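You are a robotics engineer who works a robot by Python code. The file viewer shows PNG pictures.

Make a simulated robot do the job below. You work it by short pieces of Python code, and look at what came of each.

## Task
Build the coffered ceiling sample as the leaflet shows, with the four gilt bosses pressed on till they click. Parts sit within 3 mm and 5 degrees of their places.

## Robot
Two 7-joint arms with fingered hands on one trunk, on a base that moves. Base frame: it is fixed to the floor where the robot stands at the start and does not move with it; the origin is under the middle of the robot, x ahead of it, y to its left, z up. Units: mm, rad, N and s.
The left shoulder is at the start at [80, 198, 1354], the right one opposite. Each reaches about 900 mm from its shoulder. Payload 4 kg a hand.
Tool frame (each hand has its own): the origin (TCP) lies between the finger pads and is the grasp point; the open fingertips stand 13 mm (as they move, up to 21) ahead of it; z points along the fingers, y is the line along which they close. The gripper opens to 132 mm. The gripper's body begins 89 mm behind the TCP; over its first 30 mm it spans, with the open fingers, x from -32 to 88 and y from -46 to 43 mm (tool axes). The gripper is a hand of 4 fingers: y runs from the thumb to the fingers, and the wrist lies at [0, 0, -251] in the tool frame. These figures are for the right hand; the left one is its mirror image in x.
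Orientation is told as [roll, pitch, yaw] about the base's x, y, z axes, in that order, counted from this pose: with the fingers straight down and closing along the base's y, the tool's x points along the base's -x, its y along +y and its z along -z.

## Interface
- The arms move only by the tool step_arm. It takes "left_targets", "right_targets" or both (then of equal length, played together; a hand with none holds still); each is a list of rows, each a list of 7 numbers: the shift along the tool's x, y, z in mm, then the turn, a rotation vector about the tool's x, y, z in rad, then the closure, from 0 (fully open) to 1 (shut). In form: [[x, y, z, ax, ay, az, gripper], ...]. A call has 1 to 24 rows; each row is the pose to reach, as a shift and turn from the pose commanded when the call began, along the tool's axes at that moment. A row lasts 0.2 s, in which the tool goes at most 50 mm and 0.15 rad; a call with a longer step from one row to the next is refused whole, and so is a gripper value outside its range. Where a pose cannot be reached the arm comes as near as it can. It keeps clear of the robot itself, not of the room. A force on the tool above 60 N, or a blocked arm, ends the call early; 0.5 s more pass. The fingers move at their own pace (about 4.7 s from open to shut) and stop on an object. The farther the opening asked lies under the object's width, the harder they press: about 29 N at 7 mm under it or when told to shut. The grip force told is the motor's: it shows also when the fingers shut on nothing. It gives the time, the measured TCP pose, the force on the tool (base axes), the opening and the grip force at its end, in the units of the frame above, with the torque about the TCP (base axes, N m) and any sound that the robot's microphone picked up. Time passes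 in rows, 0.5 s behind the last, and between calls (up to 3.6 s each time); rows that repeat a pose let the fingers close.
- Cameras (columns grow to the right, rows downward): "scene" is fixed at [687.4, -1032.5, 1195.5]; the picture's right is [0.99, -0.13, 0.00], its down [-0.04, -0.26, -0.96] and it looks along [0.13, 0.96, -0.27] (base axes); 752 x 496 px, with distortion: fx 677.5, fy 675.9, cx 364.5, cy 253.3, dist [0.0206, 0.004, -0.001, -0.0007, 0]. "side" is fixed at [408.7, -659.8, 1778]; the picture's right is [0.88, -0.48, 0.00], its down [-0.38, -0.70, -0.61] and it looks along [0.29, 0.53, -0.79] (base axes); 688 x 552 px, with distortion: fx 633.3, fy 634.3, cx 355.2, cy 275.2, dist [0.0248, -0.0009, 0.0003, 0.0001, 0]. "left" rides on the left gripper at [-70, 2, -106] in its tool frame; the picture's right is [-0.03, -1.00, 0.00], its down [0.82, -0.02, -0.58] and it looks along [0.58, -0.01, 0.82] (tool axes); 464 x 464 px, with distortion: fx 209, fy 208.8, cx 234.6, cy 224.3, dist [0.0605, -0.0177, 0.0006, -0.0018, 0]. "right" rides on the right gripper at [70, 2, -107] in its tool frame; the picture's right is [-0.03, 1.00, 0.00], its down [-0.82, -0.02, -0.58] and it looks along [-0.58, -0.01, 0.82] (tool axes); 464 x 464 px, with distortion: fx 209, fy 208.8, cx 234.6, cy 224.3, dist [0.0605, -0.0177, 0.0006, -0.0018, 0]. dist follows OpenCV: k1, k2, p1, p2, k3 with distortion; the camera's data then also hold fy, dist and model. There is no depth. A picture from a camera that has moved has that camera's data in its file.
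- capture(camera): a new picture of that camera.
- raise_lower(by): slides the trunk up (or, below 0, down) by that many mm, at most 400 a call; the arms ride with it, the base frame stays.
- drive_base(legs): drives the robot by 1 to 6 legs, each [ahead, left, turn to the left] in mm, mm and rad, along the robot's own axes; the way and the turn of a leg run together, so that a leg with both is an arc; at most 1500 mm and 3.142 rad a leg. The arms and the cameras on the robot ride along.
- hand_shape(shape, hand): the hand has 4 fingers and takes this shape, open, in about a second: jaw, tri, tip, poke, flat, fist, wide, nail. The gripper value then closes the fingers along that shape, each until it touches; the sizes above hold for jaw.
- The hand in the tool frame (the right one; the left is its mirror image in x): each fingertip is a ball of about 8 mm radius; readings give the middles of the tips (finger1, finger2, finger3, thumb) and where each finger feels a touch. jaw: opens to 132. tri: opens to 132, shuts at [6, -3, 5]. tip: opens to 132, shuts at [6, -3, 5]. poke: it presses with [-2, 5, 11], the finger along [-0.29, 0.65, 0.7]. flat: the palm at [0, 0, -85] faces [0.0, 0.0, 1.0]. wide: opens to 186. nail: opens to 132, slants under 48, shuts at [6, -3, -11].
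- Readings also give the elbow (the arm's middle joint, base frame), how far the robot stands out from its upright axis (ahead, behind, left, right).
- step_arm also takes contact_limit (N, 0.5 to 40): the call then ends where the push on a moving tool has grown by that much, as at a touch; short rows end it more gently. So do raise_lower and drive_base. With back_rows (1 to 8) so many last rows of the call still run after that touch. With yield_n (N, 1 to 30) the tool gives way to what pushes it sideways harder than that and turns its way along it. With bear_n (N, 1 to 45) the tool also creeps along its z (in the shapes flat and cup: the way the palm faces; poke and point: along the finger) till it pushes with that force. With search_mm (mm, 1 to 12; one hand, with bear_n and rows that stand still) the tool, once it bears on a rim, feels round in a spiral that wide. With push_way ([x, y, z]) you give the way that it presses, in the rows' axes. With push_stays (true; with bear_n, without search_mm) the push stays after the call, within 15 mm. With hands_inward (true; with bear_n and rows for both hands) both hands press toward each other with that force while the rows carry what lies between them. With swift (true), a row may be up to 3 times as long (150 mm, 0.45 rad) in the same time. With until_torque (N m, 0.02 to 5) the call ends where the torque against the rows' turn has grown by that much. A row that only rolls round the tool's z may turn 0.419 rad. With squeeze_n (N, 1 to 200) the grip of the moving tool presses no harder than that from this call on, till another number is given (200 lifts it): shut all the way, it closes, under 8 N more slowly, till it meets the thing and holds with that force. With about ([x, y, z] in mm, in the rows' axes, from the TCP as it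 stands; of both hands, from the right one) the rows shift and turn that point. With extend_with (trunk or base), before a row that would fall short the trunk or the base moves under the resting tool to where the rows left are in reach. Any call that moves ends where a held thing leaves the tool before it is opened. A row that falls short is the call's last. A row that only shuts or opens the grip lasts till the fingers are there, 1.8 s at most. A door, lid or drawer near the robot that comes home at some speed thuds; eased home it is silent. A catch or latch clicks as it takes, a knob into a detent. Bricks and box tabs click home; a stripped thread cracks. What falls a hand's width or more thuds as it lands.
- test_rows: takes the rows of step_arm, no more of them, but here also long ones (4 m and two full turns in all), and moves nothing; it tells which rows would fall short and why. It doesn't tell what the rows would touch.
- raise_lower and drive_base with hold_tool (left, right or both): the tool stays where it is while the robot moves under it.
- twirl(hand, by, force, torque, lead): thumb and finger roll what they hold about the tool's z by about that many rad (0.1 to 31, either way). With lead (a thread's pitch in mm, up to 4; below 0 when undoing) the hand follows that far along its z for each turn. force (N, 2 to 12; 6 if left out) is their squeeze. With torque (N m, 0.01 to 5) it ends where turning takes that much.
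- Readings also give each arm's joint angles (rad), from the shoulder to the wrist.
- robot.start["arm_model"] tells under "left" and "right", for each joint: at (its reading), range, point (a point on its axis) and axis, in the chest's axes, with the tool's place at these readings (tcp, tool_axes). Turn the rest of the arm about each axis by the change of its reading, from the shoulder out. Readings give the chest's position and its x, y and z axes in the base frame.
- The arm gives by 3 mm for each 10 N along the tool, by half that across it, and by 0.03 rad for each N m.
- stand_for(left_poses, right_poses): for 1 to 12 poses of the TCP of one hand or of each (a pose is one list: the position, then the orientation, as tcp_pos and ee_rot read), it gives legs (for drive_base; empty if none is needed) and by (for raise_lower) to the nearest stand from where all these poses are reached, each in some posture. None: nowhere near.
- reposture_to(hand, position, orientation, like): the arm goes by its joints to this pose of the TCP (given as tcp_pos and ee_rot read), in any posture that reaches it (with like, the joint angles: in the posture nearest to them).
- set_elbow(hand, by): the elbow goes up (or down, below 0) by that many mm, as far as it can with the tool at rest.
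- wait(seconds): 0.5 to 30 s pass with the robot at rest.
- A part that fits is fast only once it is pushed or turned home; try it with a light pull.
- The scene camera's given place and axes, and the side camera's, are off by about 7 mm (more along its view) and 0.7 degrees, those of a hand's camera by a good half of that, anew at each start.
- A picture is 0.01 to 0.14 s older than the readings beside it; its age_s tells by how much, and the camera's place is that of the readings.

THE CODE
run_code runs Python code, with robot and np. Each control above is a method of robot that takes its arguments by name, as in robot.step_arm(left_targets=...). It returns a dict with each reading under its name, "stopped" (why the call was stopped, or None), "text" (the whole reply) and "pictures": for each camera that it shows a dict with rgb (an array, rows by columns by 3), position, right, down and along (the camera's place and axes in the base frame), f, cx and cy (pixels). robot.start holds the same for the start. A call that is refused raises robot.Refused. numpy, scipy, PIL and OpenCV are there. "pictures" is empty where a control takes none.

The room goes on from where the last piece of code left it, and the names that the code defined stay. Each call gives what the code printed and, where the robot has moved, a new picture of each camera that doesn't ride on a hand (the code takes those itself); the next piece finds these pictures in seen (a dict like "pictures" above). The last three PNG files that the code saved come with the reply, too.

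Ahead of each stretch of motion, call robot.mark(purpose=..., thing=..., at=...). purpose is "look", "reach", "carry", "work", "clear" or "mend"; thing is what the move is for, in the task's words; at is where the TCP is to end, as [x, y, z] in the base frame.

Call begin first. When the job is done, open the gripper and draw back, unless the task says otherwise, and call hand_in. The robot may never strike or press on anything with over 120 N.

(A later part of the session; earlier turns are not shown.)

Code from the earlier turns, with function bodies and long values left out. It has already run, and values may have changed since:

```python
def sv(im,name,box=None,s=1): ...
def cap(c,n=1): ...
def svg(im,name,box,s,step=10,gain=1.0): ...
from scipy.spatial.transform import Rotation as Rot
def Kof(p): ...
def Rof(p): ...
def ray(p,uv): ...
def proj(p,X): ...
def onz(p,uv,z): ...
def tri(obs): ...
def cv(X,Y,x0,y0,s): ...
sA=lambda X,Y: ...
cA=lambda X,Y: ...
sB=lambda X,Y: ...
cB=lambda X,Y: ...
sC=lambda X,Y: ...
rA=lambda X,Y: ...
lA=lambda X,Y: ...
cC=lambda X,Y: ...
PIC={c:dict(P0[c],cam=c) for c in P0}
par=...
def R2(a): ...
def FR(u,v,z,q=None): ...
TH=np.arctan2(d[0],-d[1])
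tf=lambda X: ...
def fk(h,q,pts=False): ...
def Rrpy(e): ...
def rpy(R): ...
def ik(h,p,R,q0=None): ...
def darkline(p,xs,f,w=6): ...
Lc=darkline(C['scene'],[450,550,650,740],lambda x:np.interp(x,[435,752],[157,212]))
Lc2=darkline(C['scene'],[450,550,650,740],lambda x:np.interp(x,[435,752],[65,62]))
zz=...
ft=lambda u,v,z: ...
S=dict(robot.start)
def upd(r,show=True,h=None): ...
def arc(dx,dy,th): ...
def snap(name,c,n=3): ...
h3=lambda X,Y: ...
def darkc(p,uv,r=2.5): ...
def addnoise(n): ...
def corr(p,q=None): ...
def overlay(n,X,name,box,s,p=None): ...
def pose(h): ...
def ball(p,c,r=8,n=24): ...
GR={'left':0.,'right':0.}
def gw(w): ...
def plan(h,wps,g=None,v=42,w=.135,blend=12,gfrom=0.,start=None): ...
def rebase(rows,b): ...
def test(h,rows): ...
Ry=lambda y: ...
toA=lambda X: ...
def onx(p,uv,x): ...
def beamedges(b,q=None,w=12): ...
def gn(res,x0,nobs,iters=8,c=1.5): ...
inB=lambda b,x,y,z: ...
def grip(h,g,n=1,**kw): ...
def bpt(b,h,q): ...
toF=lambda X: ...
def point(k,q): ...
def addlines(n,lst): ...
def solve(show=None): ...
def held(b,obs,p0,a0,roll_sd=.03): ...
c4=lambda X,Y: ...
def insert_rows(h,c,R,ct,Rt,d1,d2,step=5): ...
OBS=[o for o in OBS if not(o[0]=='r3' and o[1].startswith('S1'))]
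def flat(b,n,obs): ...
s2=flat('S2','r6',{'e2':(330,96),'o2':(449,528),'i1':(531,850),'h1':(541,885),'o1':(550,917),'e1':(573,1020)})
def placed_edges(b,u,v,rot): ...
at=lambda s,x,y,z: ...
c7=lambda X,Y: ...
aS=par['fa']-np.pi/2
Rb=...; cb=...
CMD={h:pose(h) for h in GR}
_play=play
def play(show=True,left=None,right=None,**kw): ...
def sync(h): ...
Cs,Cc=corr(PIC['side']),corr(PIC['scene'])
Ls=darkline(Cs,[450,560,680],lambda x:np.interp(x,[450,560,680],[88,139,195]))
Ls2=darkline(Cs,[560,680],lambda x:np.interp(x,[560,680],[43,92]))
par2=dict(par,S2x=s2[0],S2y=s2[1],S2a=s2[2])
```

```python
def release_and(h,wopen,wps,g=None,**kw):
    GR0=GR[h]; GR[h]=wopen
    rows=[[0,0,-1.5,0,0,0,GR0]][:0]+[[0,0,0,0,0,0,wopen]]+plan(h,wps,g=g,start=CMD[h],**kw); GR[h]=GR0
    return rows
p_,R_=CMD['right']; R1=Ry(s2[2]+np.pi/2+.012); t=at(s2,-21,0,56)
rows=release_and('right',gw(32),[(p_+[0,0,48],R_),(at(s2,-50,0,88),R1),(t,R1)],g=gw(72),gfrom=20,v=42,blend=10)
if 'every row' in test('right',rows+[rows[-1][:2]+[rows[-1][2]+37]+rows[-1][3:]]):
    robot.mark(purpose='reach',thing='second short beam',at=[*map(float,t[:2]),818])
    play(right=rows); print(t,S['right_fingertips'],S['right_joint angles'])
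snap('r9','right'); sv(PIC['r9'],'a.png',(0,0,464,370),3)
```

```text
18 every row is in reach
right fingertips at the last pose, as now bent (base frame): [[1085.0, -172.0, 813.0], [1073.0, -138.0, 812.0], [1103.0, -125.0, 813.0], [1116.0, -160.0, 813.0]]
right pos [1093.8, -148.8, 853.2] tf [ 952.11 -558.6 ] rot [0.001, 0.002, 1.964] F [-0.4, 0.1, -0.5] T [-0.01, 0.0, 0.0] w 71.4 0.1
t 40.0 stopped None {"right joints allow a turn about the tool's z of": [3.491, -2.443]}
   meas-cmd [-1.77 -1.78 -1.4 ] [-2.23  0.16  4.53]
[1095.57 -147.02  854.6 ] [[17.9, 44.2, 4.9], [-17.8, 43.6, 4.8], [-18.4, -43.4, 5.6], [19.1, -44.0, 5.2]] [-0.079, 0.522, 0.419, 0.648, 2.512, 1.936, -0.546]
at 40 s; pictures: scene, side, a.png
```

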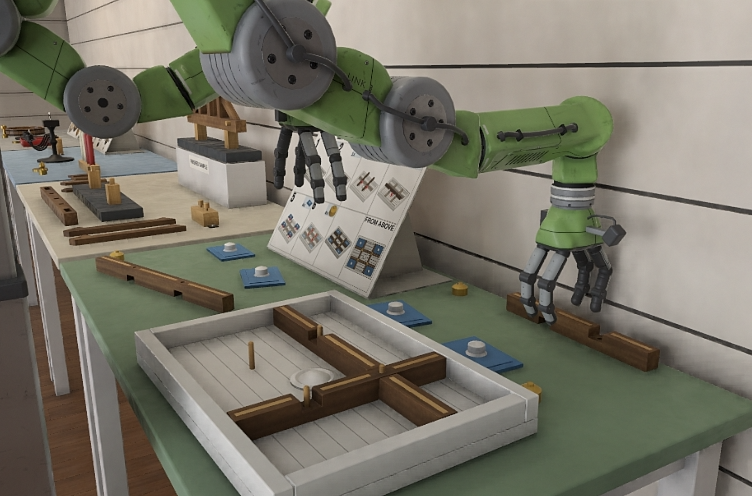

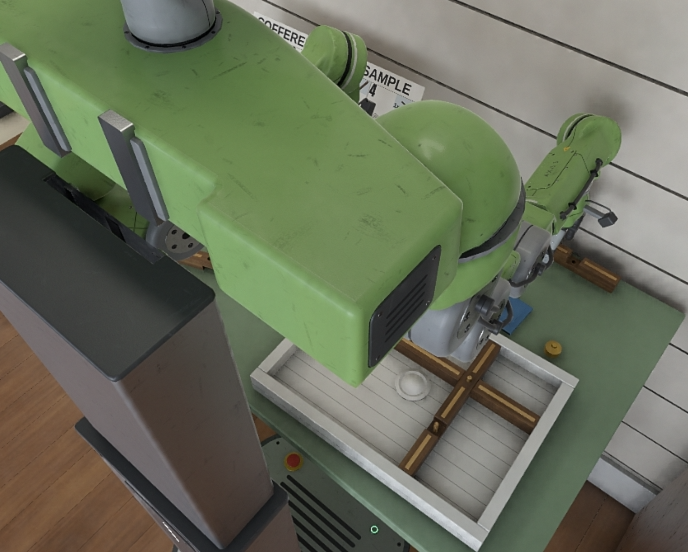

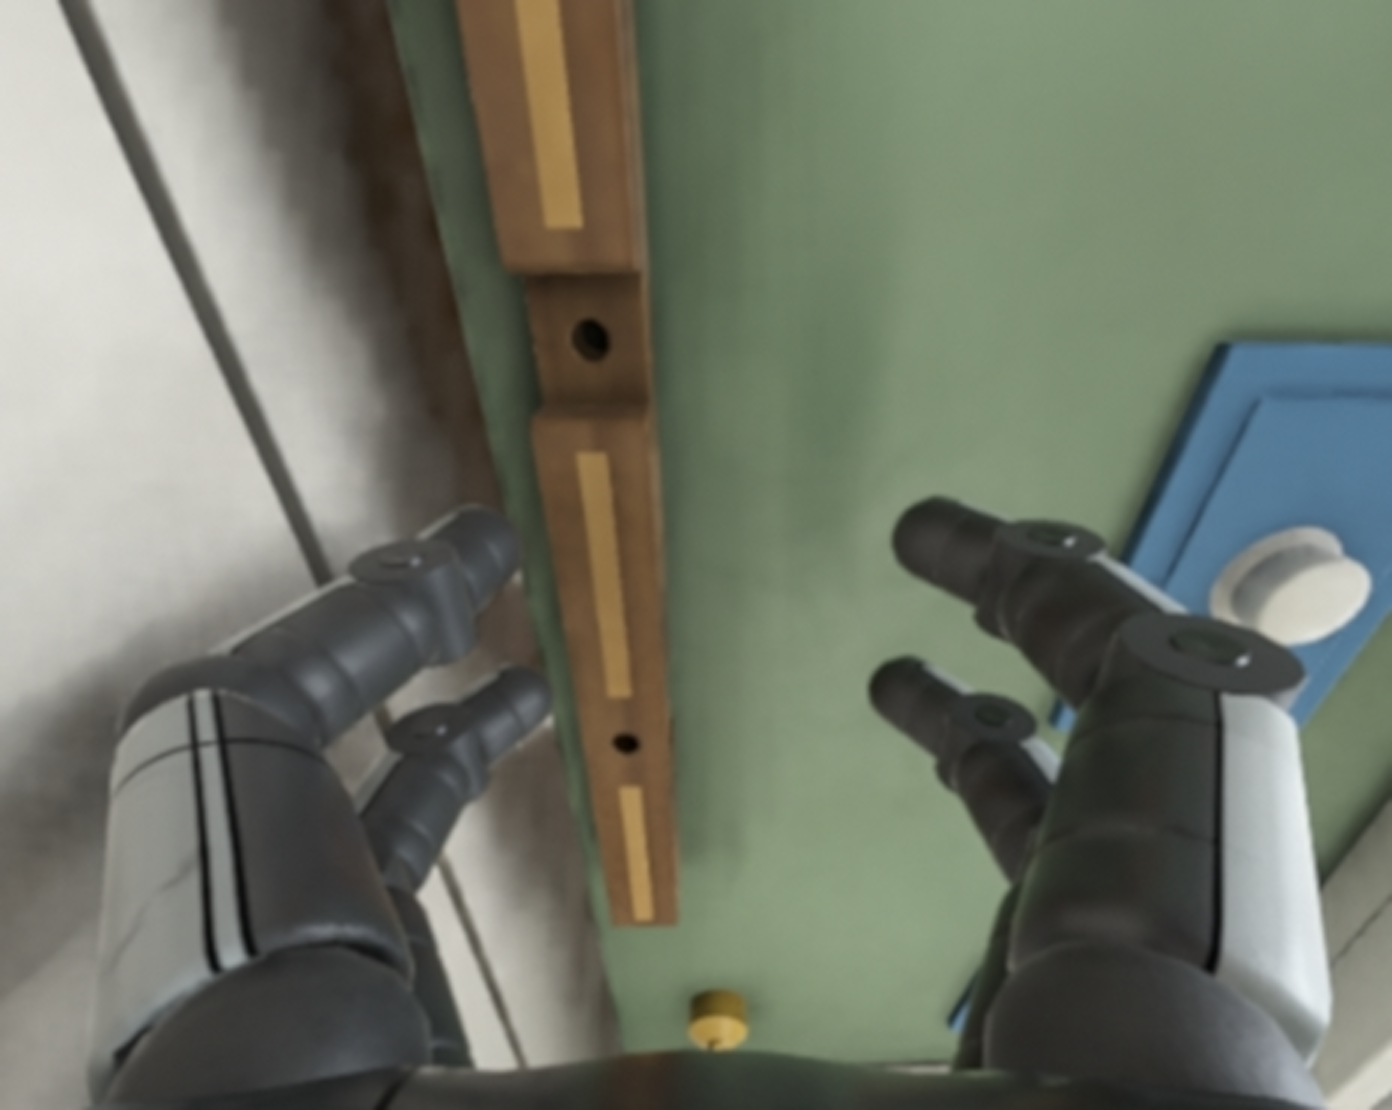

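```python
s2=flat('S2','r9',{'o2':(564,228),'h2':(591,340),'i2':(592,453),'i1':(620,697),'h1':(626,743),'o1':(630,787),'e1':(644,920)})
sync('right'); R1=Ry(s2[2]+np.pi/2+.012)
r=play(right=plan('right',[(at(s2,-21.3,0,44),R1),(at(s2,-21.3,0,19.5),R1)],v=9,blend=2),contact_limit=5)
if not r['stopped']:
    r=grip('right',gw(13),2)
    if 19<S['right_gripper_width']<25.5 and S['right_gripper_force']>15:
        tgt=FR(0,75,0); tgt[2]=883; Rf=Ry(par['fa']+.022); p_,R_=CMD['right']
        rows=plan('right',[(np.r_[p_[:2]+[-10,-4],858],R_),(np.r_[p_[:2]+[-100,-40],898],R_),(tgt+[20,5,12],Ry(par['fa']+.1)),(tgt,Rf)],v=38,blend=10,start=CMD['right'])
        print([ (round(tf(p_+R_@np.array(x[:3]))[0]), round(tf(p_+R_@np.array(x[:3]))[1])) for x in rows])
        if 'every row' in test('right',rows):
            robot.mark(purpose='carry',thing='second short beam',at=[*map(float,tgt[:2]),838])
            r=play(right=rows); print(tgt,S['right_joint angles'])
snap('r10','right'); sv(PIC['r10'],'a.png',(0,0,464,370),3)
snap('c10','scene'); sv(PIC['c10'],'b.png',(160,250,430,410),5)
```

```text
S2 [1115.69 -138.59] 0.3762 -0.19438870846445683 was [np.float64(1114.794), np.float64(-138.094), np.float64(0.377)] [ 0.46 -0.31 -0.34 -0.   -0.19  0.17  0.1  -0.43 -0.56  1.13  0.16  0.5   0.33 -0.93 -0.39]
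right pos [1096.7, -146.2, 818.8] tf [ 955.78 -557.32] rot [0.004, 0.0, 1.953] F [0.3, -0.1, -0.6] T [0.01, -0.01, -0.02] w 71.4 0.0
t 42.2 stopped None {"right joints allow a turn about the tool's z of": [3.491, -2.618]}
   meas-cmd [0.82 0.21 0.7 ] [-1.5   3.71 -5.98]
right pos [1096.5, -146.3, 818.4] tf [ 955.56 -557.33] rot [0.004, 0.0, 1.953] F [-0.7, 0.5, 0.2] T [0.02, 0.01, 0.01] w 28.6 29.5
t 44.2 stopped None {'left_mean force': [0.05, 0.05, 0.05], 'right_mean force': [0.12, 0.0, 0.12], 'right_touch': [[18.1, 6.0, 3.1], [-19.2, 9.0, 2.9], [-17.5, -15.7, 4.5], [19.0, -17.9, 3.1]], "right joints allow a turn about the tool's z of": [3.491, -2.618]}
   meas-cmd [0.62 0.11 0.3 ] [-1.5   3.71 -5.98]
at 44 s; pictures: scene, side, a.png, b.png
```

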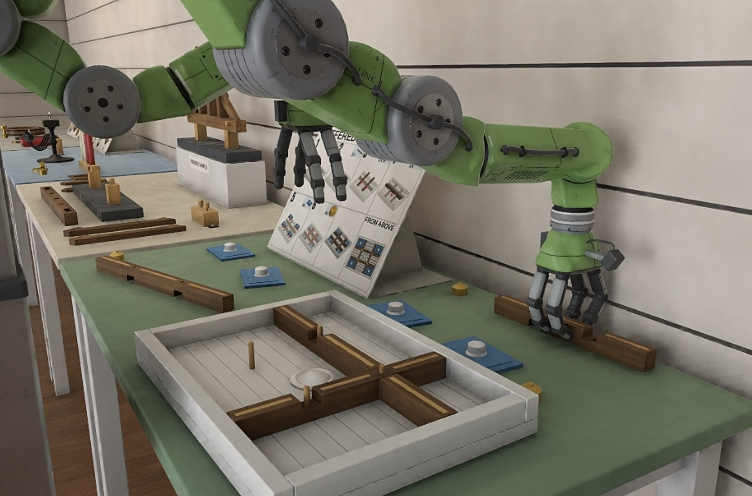

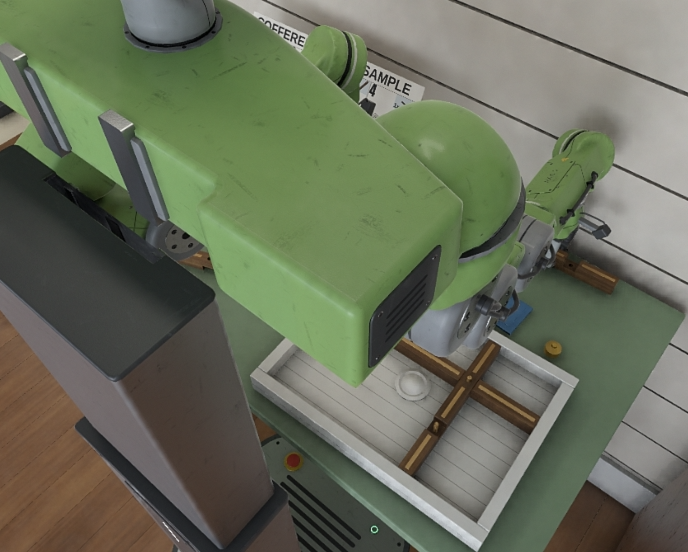

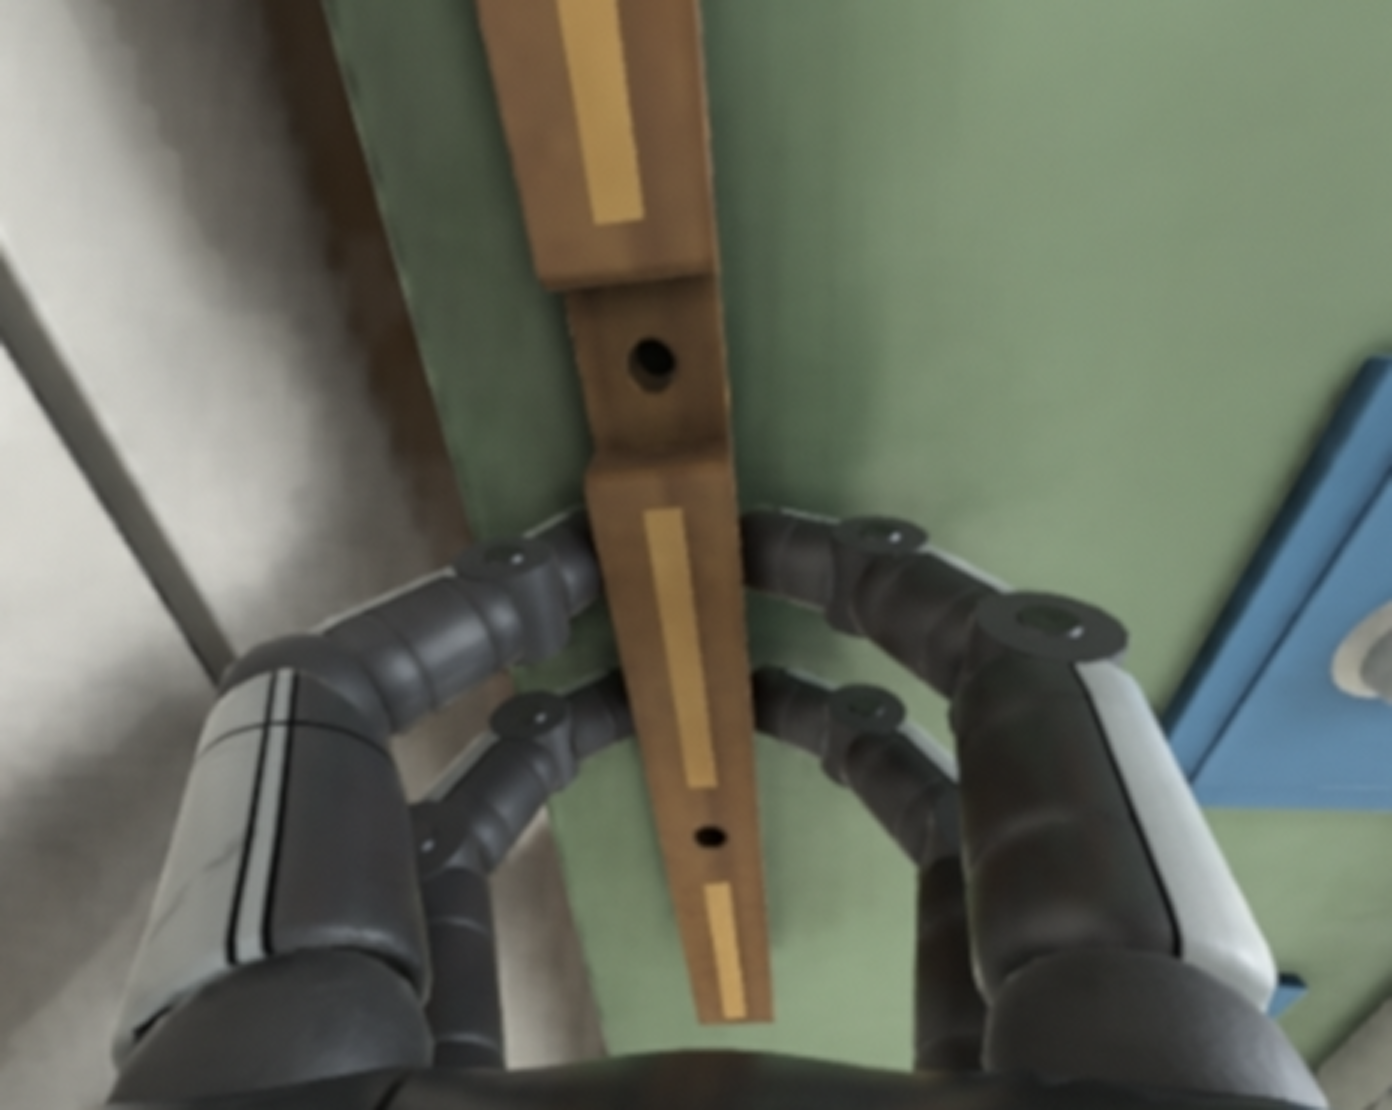

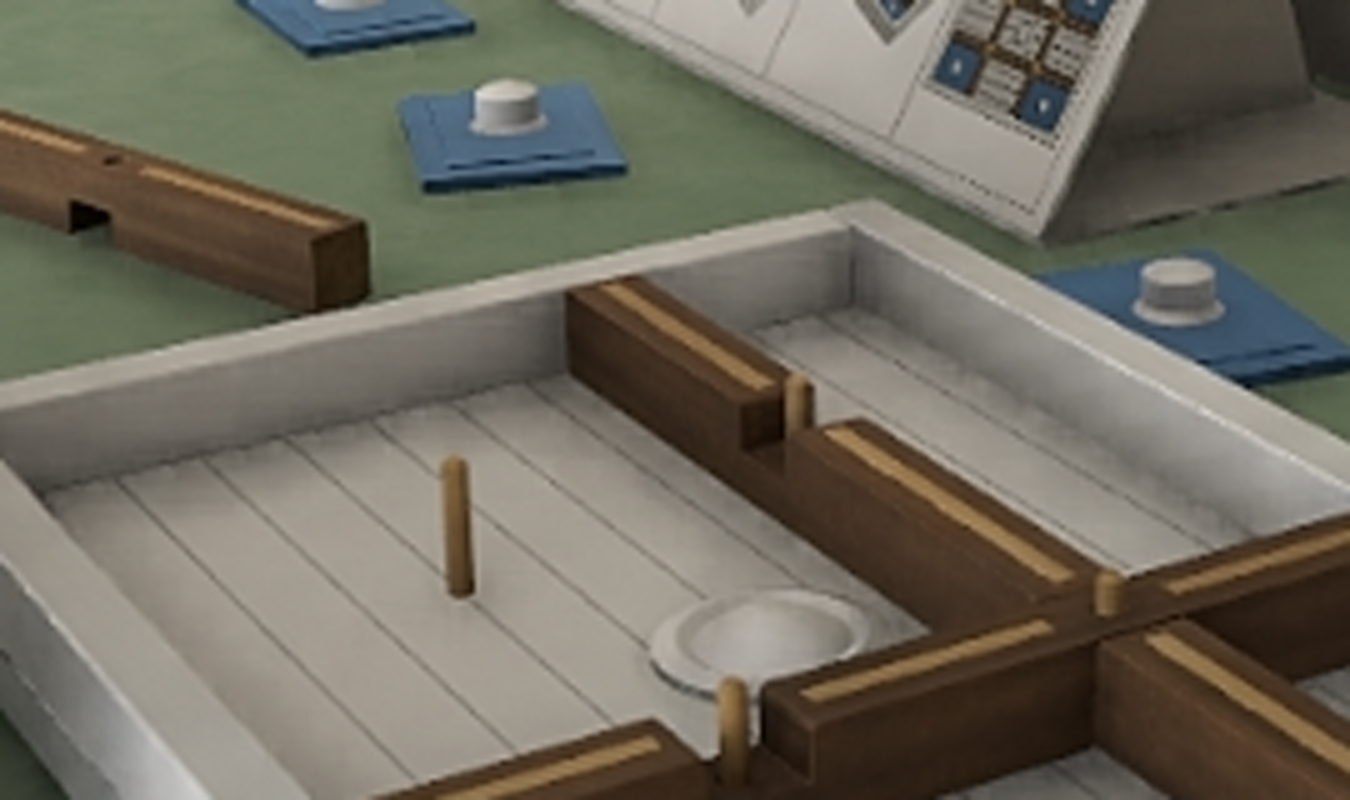

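```python
p_,R_=pose('right')
cb,Rb=held('S2',[('r10','o2',h3(620,222)),('r10','h2',h3(653,365)),('r10','i2',h3(662,509)),('r10','i1',h3(703,787)),('r10','h1',h3(710,836)),('r10','o1',h3(716,883)),('r10','e1',h3(735,1017))],np.r_[p_[:2],798.6],.33,.02)
def tool_for(h,c,R,ct,Rt):
    p_,R_=pose(h); dR=Rt@R.T; return ct+dR@(p_-c),dR@R_
tgt,Rf=tool_for('right',cb,Rb,FR(0,75,65),R2(aS)); print(tgt,rpy(Rf))
p_,R_=CMD['right']
rows=plan('right',[(np.r_[p_[:2]+[-10,-4],858],R_),(np.r_[p_[:2]+[-100,-40],898],R_),(tgt+[20,5,12],R2(.08)@Rf),(tgt,Rf)],v=38,blend=10,start=CMD['right'])
print('far end u',[round(tf(p_+R_@(np.array(x[:3])+Rot.from_rotvec(x[3:6]).apply([-137,0,0])))[0]) for x in rows])
if 'every row' in test('right',rows):
    robot.mark(purpose='carry',thing='second short beam',at=[*map(float,tgt[:2]),838])
    r=play(right=rows); print(tgt,S['right_joint angles'])
snap('r11','right'); sv(PIC['r11'],'a.png',(0,0,464,370),3)
snap('c11','scene'); sv(PIC['c11'],'b.png',(160,250,430,410),5)
```

```text
resid [ 0.16 -0.29 -0.51  0.38  0.55  0.22 -0.56 -0.93 -0.19  0.92  0.27 -0.25  0.21 -0.01  1.08]
centre in frame [394.93 -50.9   -0.05] pitch,roll,yaw (mrad) [ -1.02  21.5  126.25] holes [394.09  -1.07  -0.03] [ 395.77 -100.72   -0.06]
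[ 686.24 -194.81  883.36] [-0.02 -0.    0.37]
far end u [952, 939, 906, 872, 846, 840, 835, 828, 820, 811, 800, 788, 774, 757, 739, 720, 704, 695]
18 every row is in reach
right fingertips at the last pose, as now bent (base frame): [[666.0, -188.0, 881.0], [699.0, -173.0, 881.0], [711.0, -205.0, 881.0], [677.0, -220.0, 881.0]]
right pos [685.9, -192.5, 883.7] tf [ 558.84 -441.83] rot [-0.016, 0.001, 0.356] F [-0.2, 0.7, -2.3] T [0.03, 0.03, 0.0] w 28.6 28.9
t 48.3 stopped None {'right_touch': [[18.0, 5.7, 2.5], [-19.4, 9.3, 2.5], [-18.0, -15.1, 4.0], [18.8, -17.2, 2.8]], "right joints allow a turn about the tool's z of": [1.745, -4.538]}
   meas-cmd [-0.34  2.31  0.34] [ 0.59  2.63 -9.38]
[ 686.24 -194.81  883.36] [-0.813, -0.672, 0.646, 1.993, 2.059, 2.611, 1.346]
at 48 s; pictures: scene, side, a.png, b.png
```

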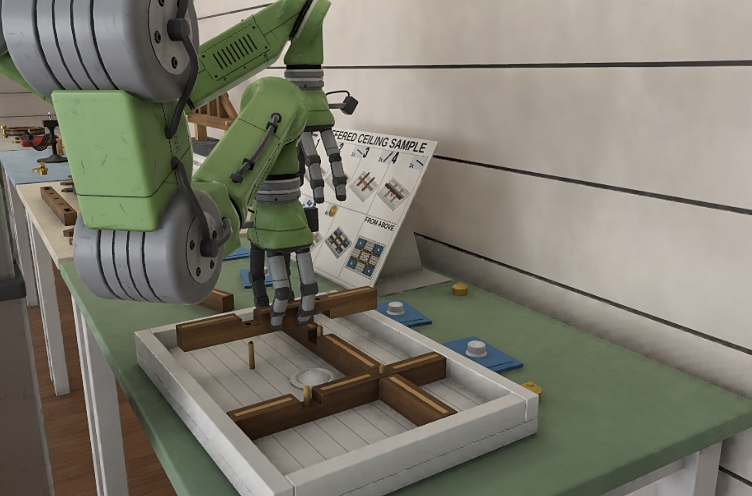

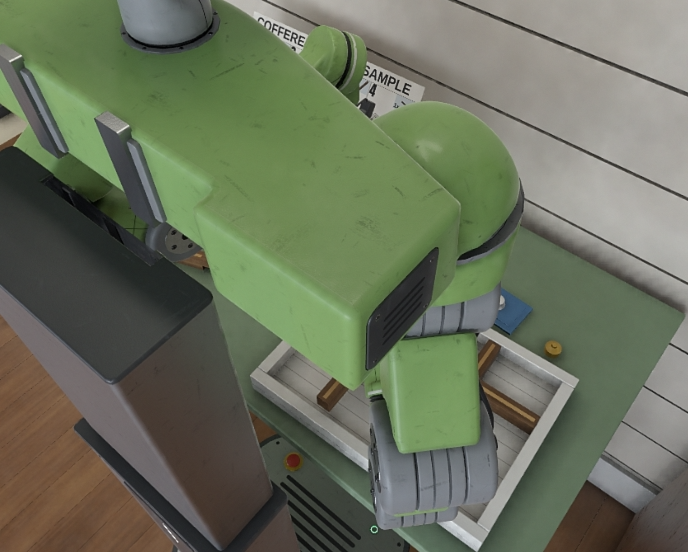

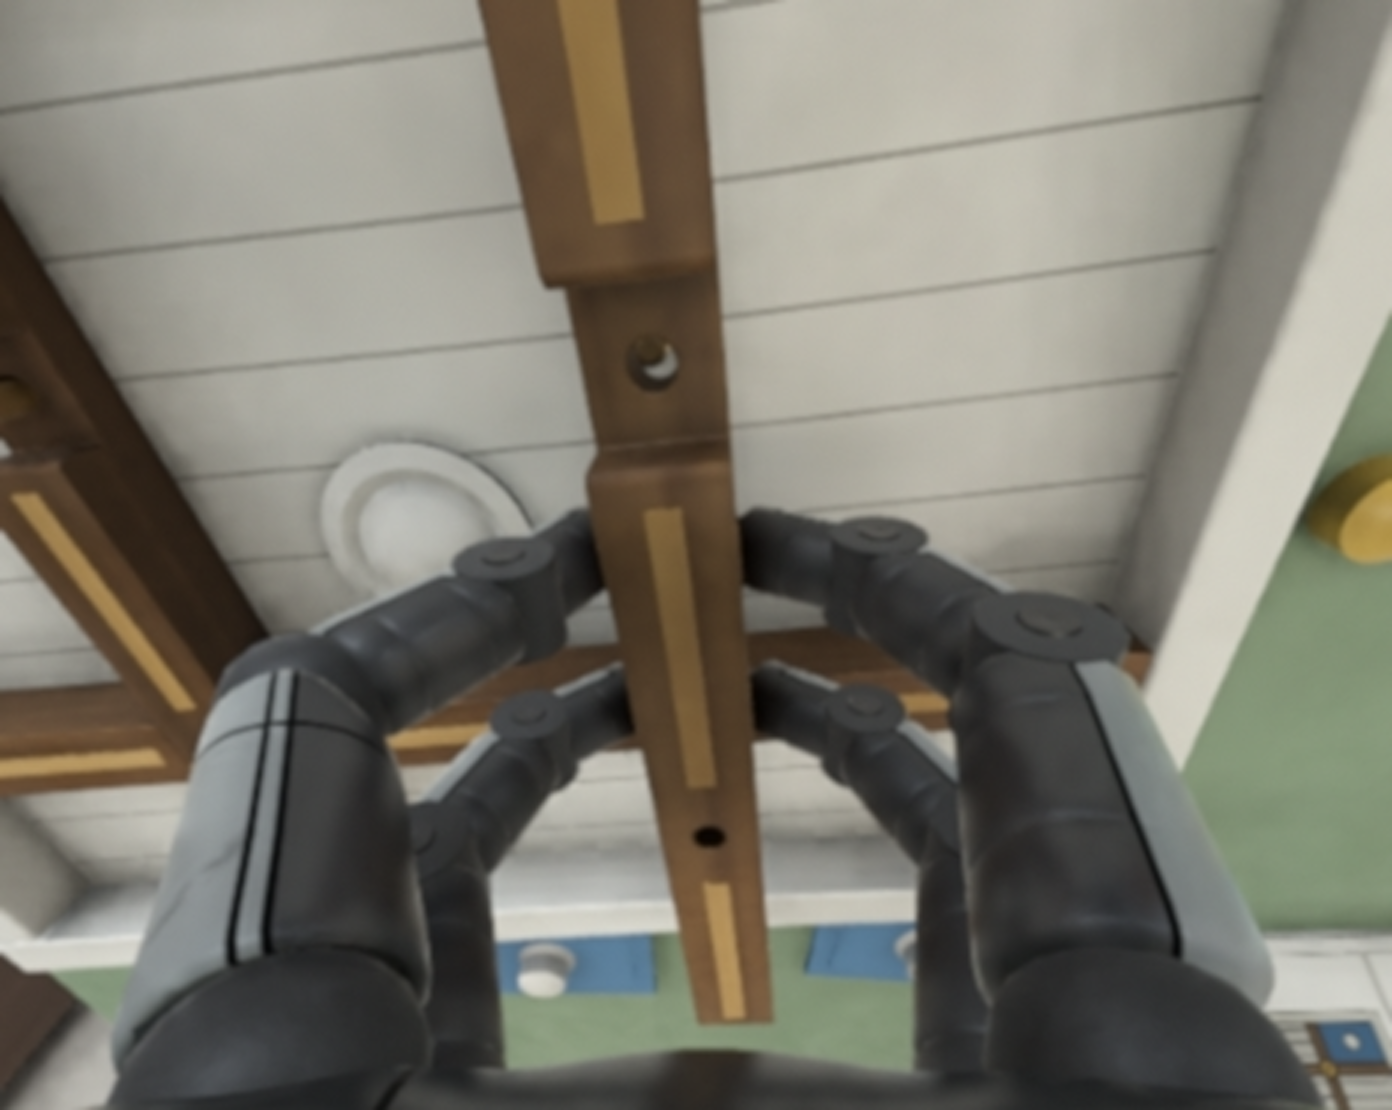

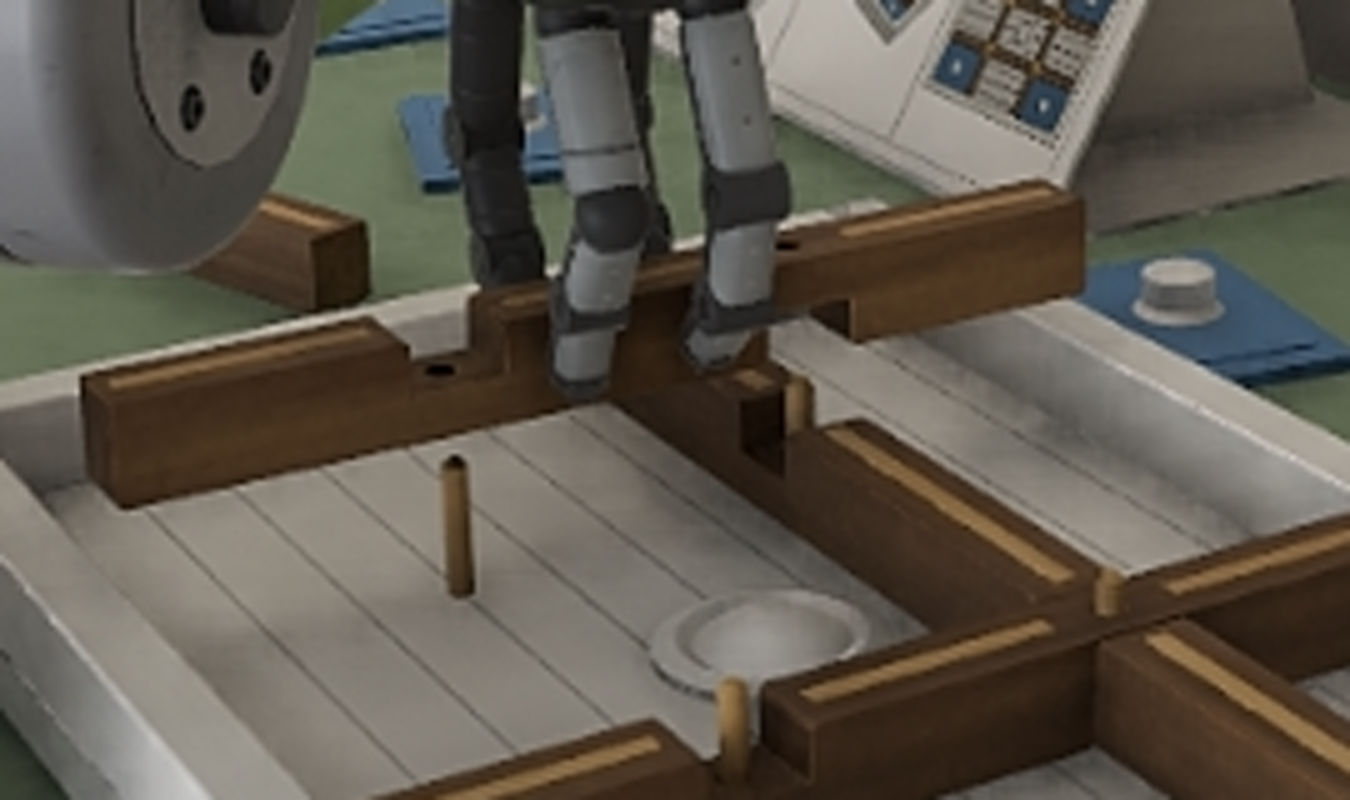

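```python
addnoise('r11')
for k,uv in {'knob4':(540,983),'iFR':(48,940),'cFR':(22,972)}.items(): OBS.append(('r11',k,h3(*uv)))
addlines('r11',[(i,v) for i in (-4,-3,-2,-1) for v in(-45,40,105,180)])
solve(('zt','f','right','p','n_r11'))
c11=lambda X,Y:cv(X,Y,160,250,5)
cb,Rb=held('S2',[('r11','o2',h3(620,222)),('r11','h2',h3(653,364)),('r11','i2',h3(662,509)),('r11','i1',h3(703,787)),('r11','h1',h3(709.5,836)),('r11','o1',h3(716,883)),('r11','e1',h3(735,1017)),('c11','e2',c11(108,384)),('c11','o2',c11(367,331)),('c11','h2',c11(439,370)),('c11','o1',c11(840,233)),('c11','e1',c11(1054,189)),('c11',[12,-137,0],c11(124,510)),('c11',[12,137,0],c11(1086,290)),('c11',[-12,-137,0],c11(87,474)),('c11',[-12,-137,28],c11(79,376)),('c11',[12,137,28],c11(1085,197))],FR(0,75,65),aS)
print('tcp',toF(pose('right')[0]), 'peg top pred',(proj(corr(PIC['r11']),point('pegNL_top',par))+.5)*3-.5,S['right_elbow'],S['chest position'])
```

```text
lines [(-4, -45, 1.4), (-4, 40, 1.8), (-3, -45, 0.9), (-3, 40, 1.3), (-3, 105, 1.5), (-3, 180, 1.8), (-2, -45, 0.7), (-2, 40, 0.8), (-2, 105, 1.1), (-2, 180, 1.5), (-1, -45, 0.4), (-1, 40, 0.7), (-1, 105, 0.9), (-1, 180, 1.2)]
zt=798.3±0.6, fx=720.5±0.2, fy=-266.1±0.3, fa=0.439±0.0009, pu=49.83±0.08, pv=74.89±0.1, right0=-0.405±0.3, right1=1.984±0.3, right2=-0.4748±0.3, right3=-0.001998±0.001, right4=-0.00104±0.001, right5=-0.0004342±0.001, n_r11=-0.08796±0.3, n_r110=-0.132±0.3, n_r111=-0.1672±0.3, n_r112=-0.4329±0.3, n_r113=0.0003985±0.001, n_r114=5.945e-05±0.001, n_r115=-0.001301±0.0009
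rms 0.31529776115344593 [('r1', 'pegFL_top', array([1.09, 0.3 ])), ('r11', 'iFR', array([-3.62,  0.28])), ('r11', 'cFR', array([ 1.27, -0.33])), ('r4', 'pegNR_bot', array([ 0.13, -1.12])), ('r4', 'iFL', array([-0.  ,  1.01])), ('r7', 'pegFL_top', array([-0.17,  1.45]))]
resid [-0.05 -0.89  0.03  1.13  0.42  0.35 -0.72 -0.71  0.2   1.09  0.08 -0.15 -0.04 -0.2   0.8  -0.17  0.06 -0.17  0.22 -0.15  0.29 -0.24 -1.42  0.04
 -0.68  1.02 -0.73  1.09  0.39  1.4   0.19 -0.41 -0.5   0.79  0.27]
centre in frame [-1.09 77.6  66.58] pitch,roll,yaw (mrad) [-4.76  8.2  -8.31] holes [48.73 77.2  66.34] [-50.92  77.99  66.82]
tcp [-0.   81.32 85.44] peg top pred [649.05 349.5 ] [579.4, -465.3, 1051.4] [456.6, -245.5, 1350.8]
at 48 s; pictures: none, as the robot has not moved
```

```python
OBS=[o for o in OBS if not(o[0]=='r11' and o[1] in('iFR','cFR'))]
sync('right')
r=play(right=insert_rows('right',cb,Rb,FR(0,74.7,0),R2(aS),5,49),contact_limit=9)
print(toF(pose('right')[0]),S['right_elbow'])
snap('r12','right'); sv(PIC['r12'],'a.png',(0,0,464,370),3)
snap('c12','scene'); overlay('c12',placed_edges('S1',0,75,-np.pi/2),'b.png',(160,270,430,430),5)
```

```text
right pos [687.9, -194.8, 838.7] tf [ 559.8  -444.72] rot [-0.022, -0.008, 0.366] F [-1.4, -1.0, 1.3] T [-0.03, 0.1, 0.02] w 28.9 29.0
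t 51.5 stopped stopped in row 12 (right hand): the force on the tool changed by as much as was asked; the commanded pose now lies on the row's line, as far along as the tool got {'right_touch': [[17.5, 5.9, 3.1], [-18.5, 8.6, 3.4], [-18.2, -15.3, 3.3], [19.0, -18.1, 4.0]], "right joints allow a turn about the tool's z of": [1.571, -4.712], 'stopped in row 12 (right hand)': "the force on the tool changed by as much as was asked; the commanded pose now lies on the row's line, as far along as the tool got"}
   meas-cmd [0. 0. 0.] [0. 0. 0.]
[ 0.83 78.38 40.44] [577.5, -474.7, 1041.6]
at 52 s; pictures: scene, side, a.png, b.png
```

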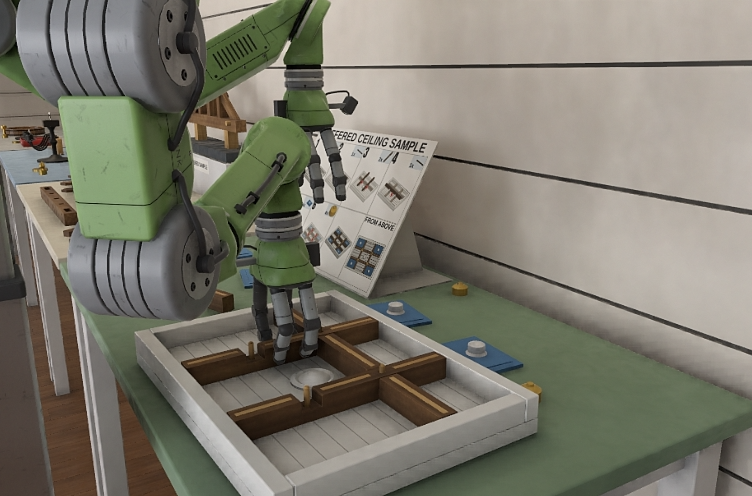

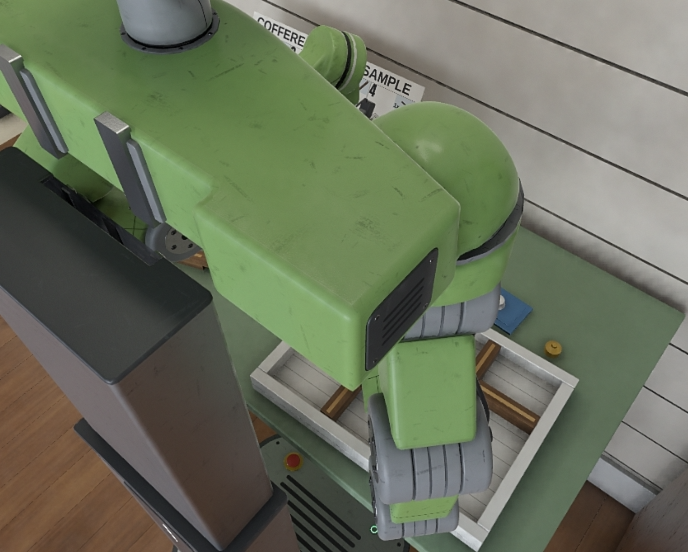

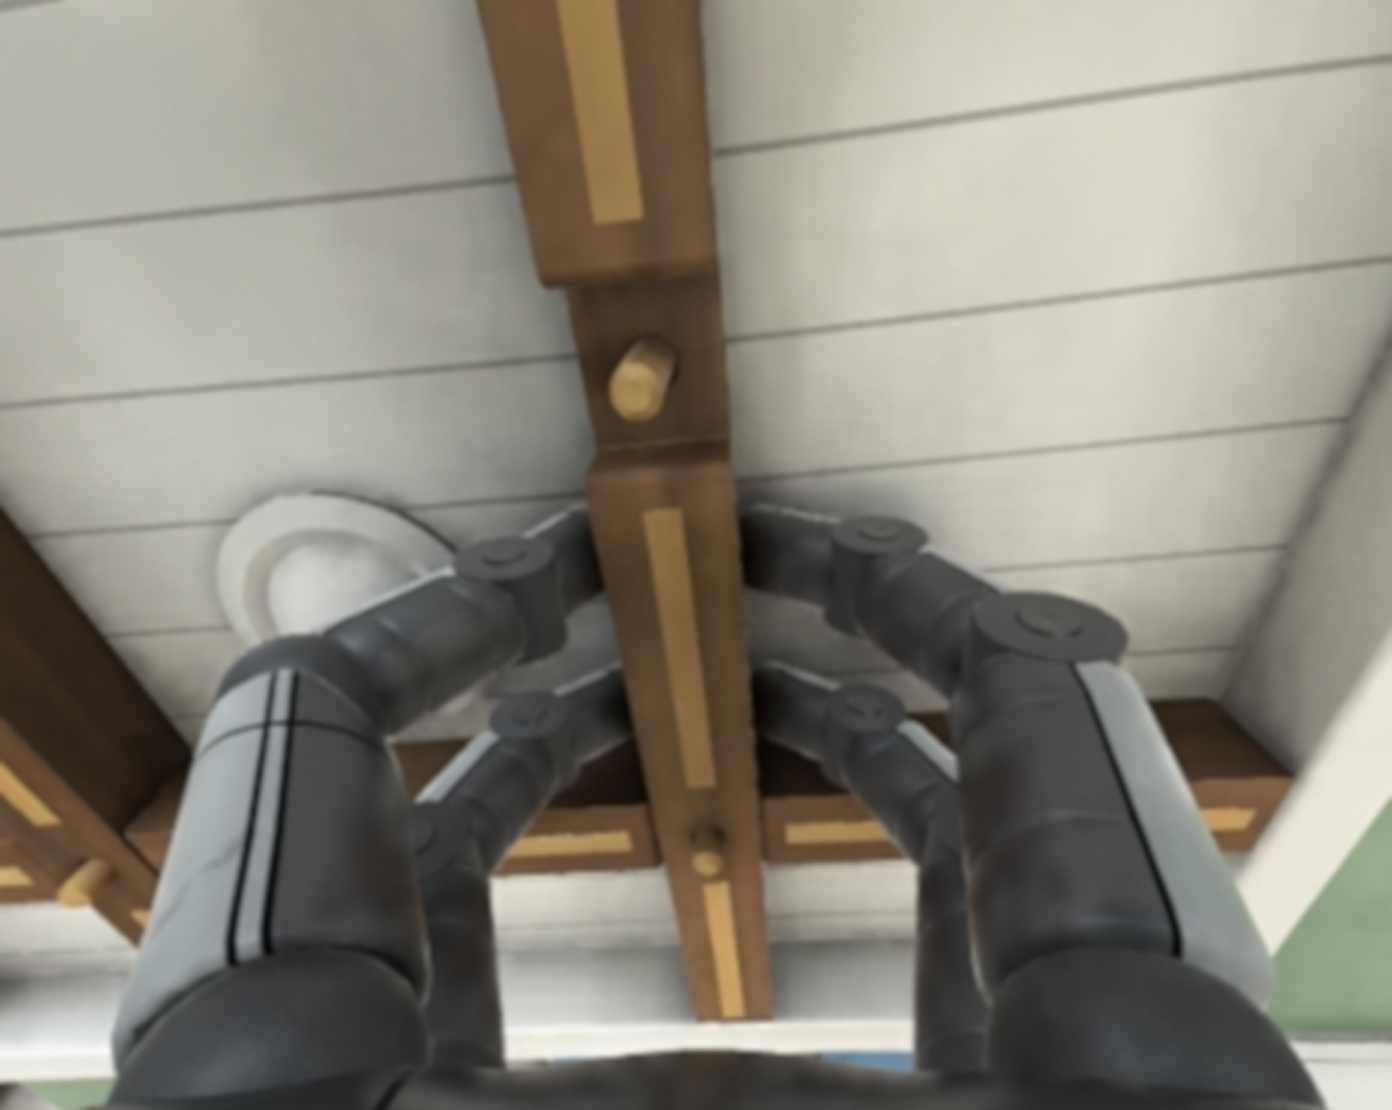

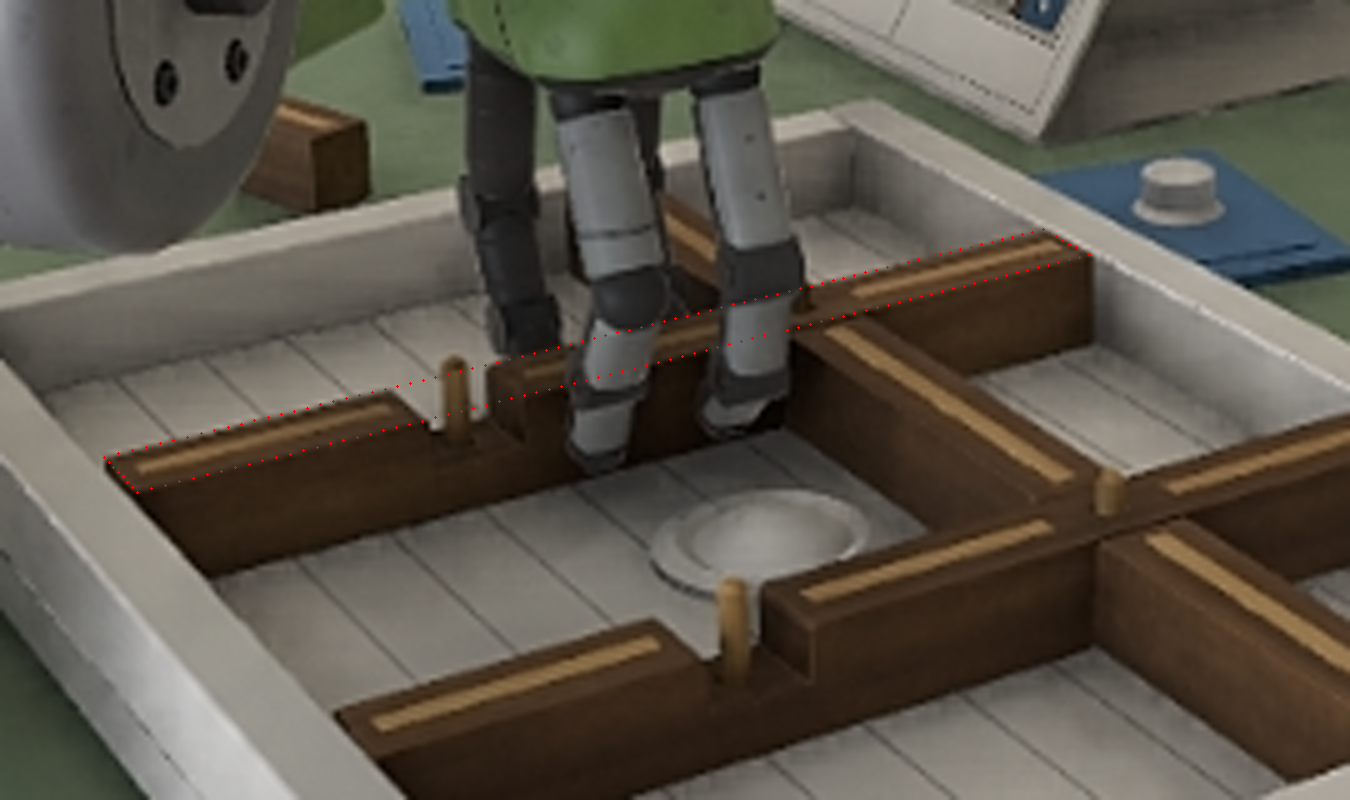

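```python
p_,R_=CMD['right']; park=ft(730,-815,925)
rows=release_and('right',gw(38),[(p_+[0,0,60],R_),(ft(600,-520,925),R_),(park,Ry(TH))],v=44,blend=12)
if 'every row' in test('right',rows):
    robot.mark(purpose='clear',thing='second short beam',at=list(map(float,park)))
    r=play(right=rows)
    if not r['stopped']:
        robot.mark(purpose='reach',thing='long beam with notches down',at=[par['Bx'],par['By'],820])
        b=tf([*S['chest position'][:2],0]); print(b)
        r=upd(robot.drive_base(legs=[[float(218-b[0]),float(-385-b[1]),0]])); sync('left'); sync('right')
        RB=Ry(par['Ba']+np.pi/2); t=np.array([par['Bx'],par['By'],862])
        rows=plan('left',[(t+[10,-25,35],R2(-.1)@RB),(t,RB)],g=gw(36),v=40,w=.125)
        if 'every row' in test('left',rows): play(left=rows); print(t,S['left_joint angles'])
snap('l2','left'); sv(PIC['l2'],'a.png',(0,0,464,370),3)
```

```text
14 right hand would fall short: row 9 (row 9: the arm would meet the robot's body; short by 41.0 mm and 0.0 rad; another posture of the arm reaches the last pose; with extend_with the robot looks for a place from which the rows are in reach)
right fingertips at the last pose, as now bent (base frame): [[969.0, -466.0, 921.0], [1001.0, -449.0, 921.0], [1014.0, -481.0, 920.0], [980.0, -497.0, 920.0]]
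at 52 s; pictures: scene, side, a.png
```

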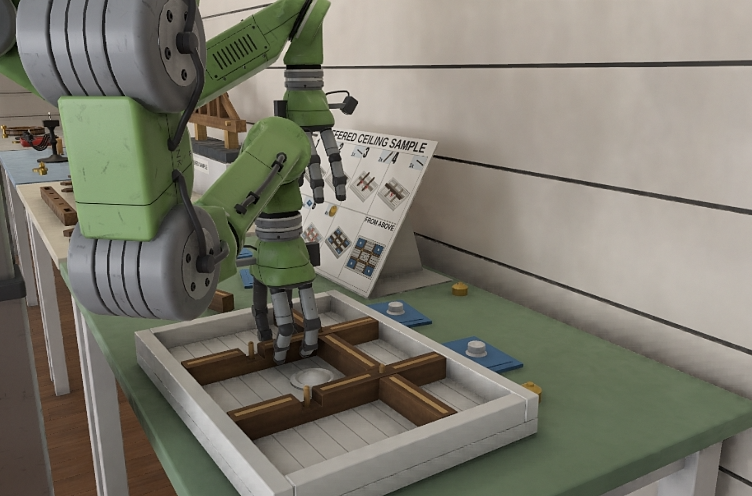

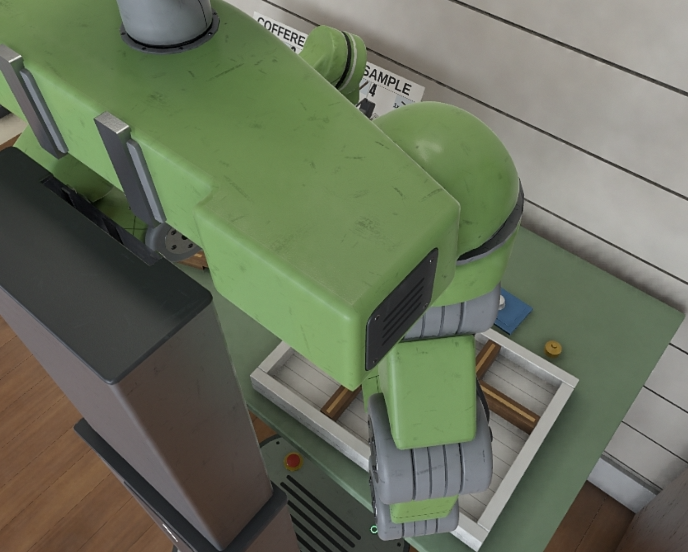

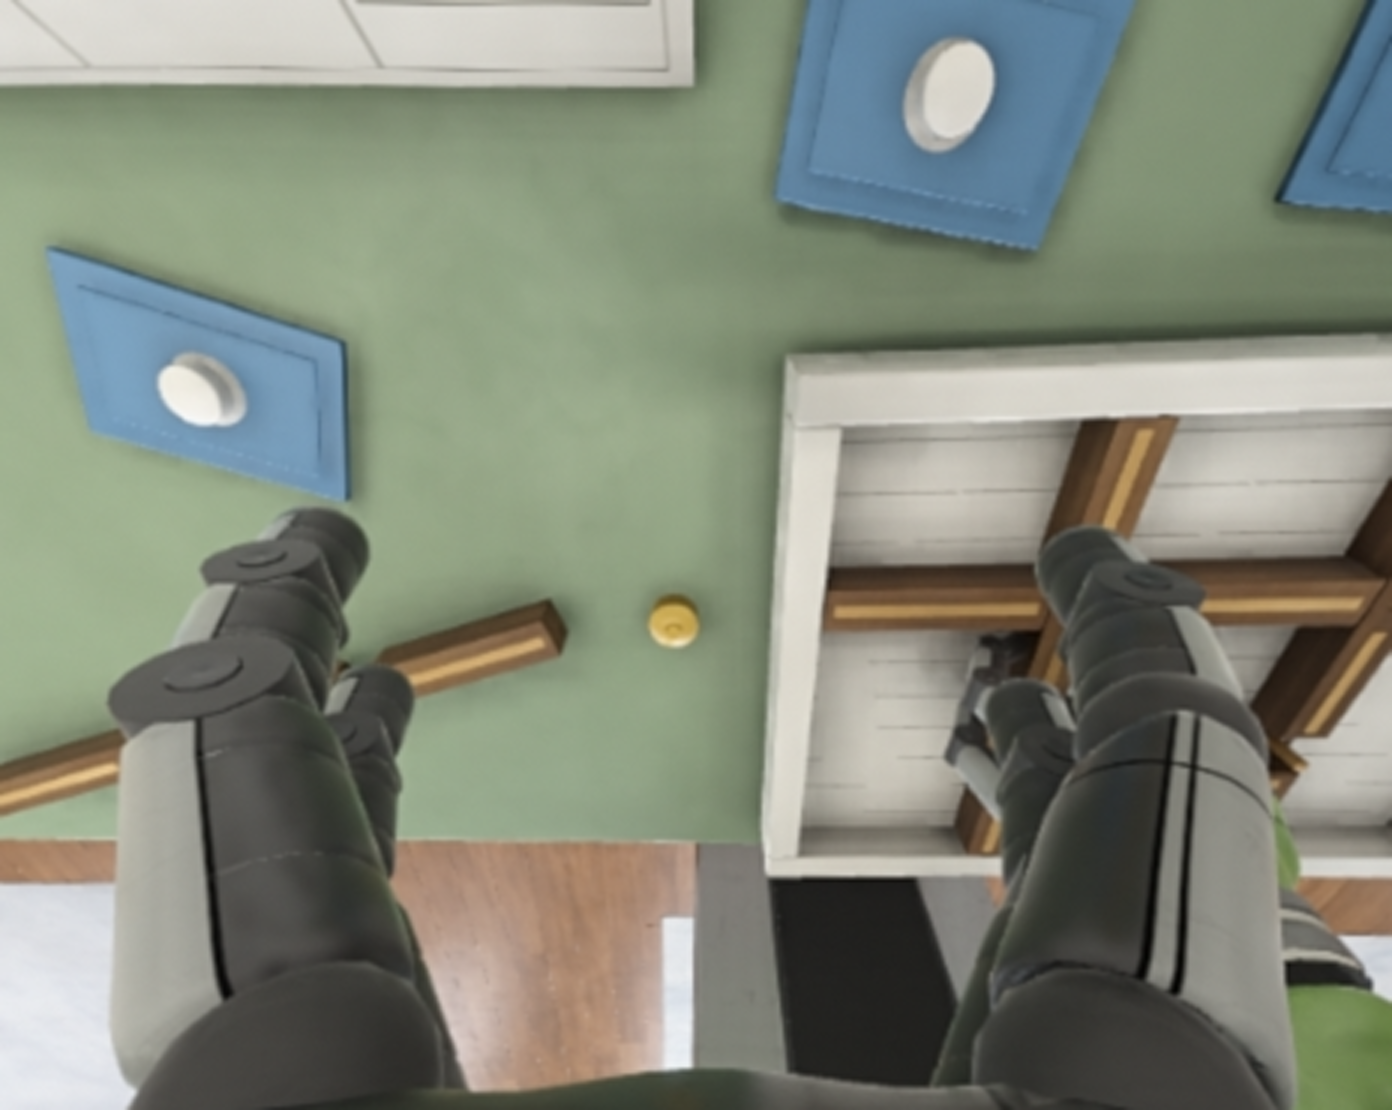

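```python
p_,R_=CMD['right']
for mid,park in(((680,-520),(760,-800)),((700,-520),(800,-780)),((700,-520),(740,-740)),((660,-520),(720,-700))):
    rows=release_and('right',gw(38),[(p_+[0,0,60],R_),(ft(*mid,915),R_),(ft(*park,915),Ry(TH))],v=44,blend=15)
    print(mid,park,test('right',rows)[:0])
```

```text
15 every row is in reach
right fingertips at the last pose, as now bent (base frame): [[990.0, -441.0, 911.0], [1022.0, -424.0, 911.0], [1036.0, -455.0, 910.0], [1002.0, -472.0, 910.0]]
(680, -520) (760, -800) 
15 every row is in reach
right fingertips at the last pose, as now bent (base frame): [[1019.0, -407.0, 911.0], [1051.0, -390.0, 911.0], [1065.0, -421.0, 910.0], [1031.0, -438.0, 910.0]]
(700, -520) (800, -780) 
13 every row is in reach
right fingertips at the last pose, as now bent (base frame): [[949.0, -393.0, 911.0], [981.0, -376.0, 911.0], [994.0, -408.0, 910.0], [961.0, -424.0, 910.0]]
(700, -520) (740, -740) 
12 every row is in reach
right fingertips at the last pose, as now bent (base frame): [[915.0, -364.0, 911.0], [947.0, -347.0, 911.0], [960.0, -379.0, 910.0], [927.0, -395.0, 910.0]]
(660, -520) (720, -700)
at 52 s; pictures: scene, side
```

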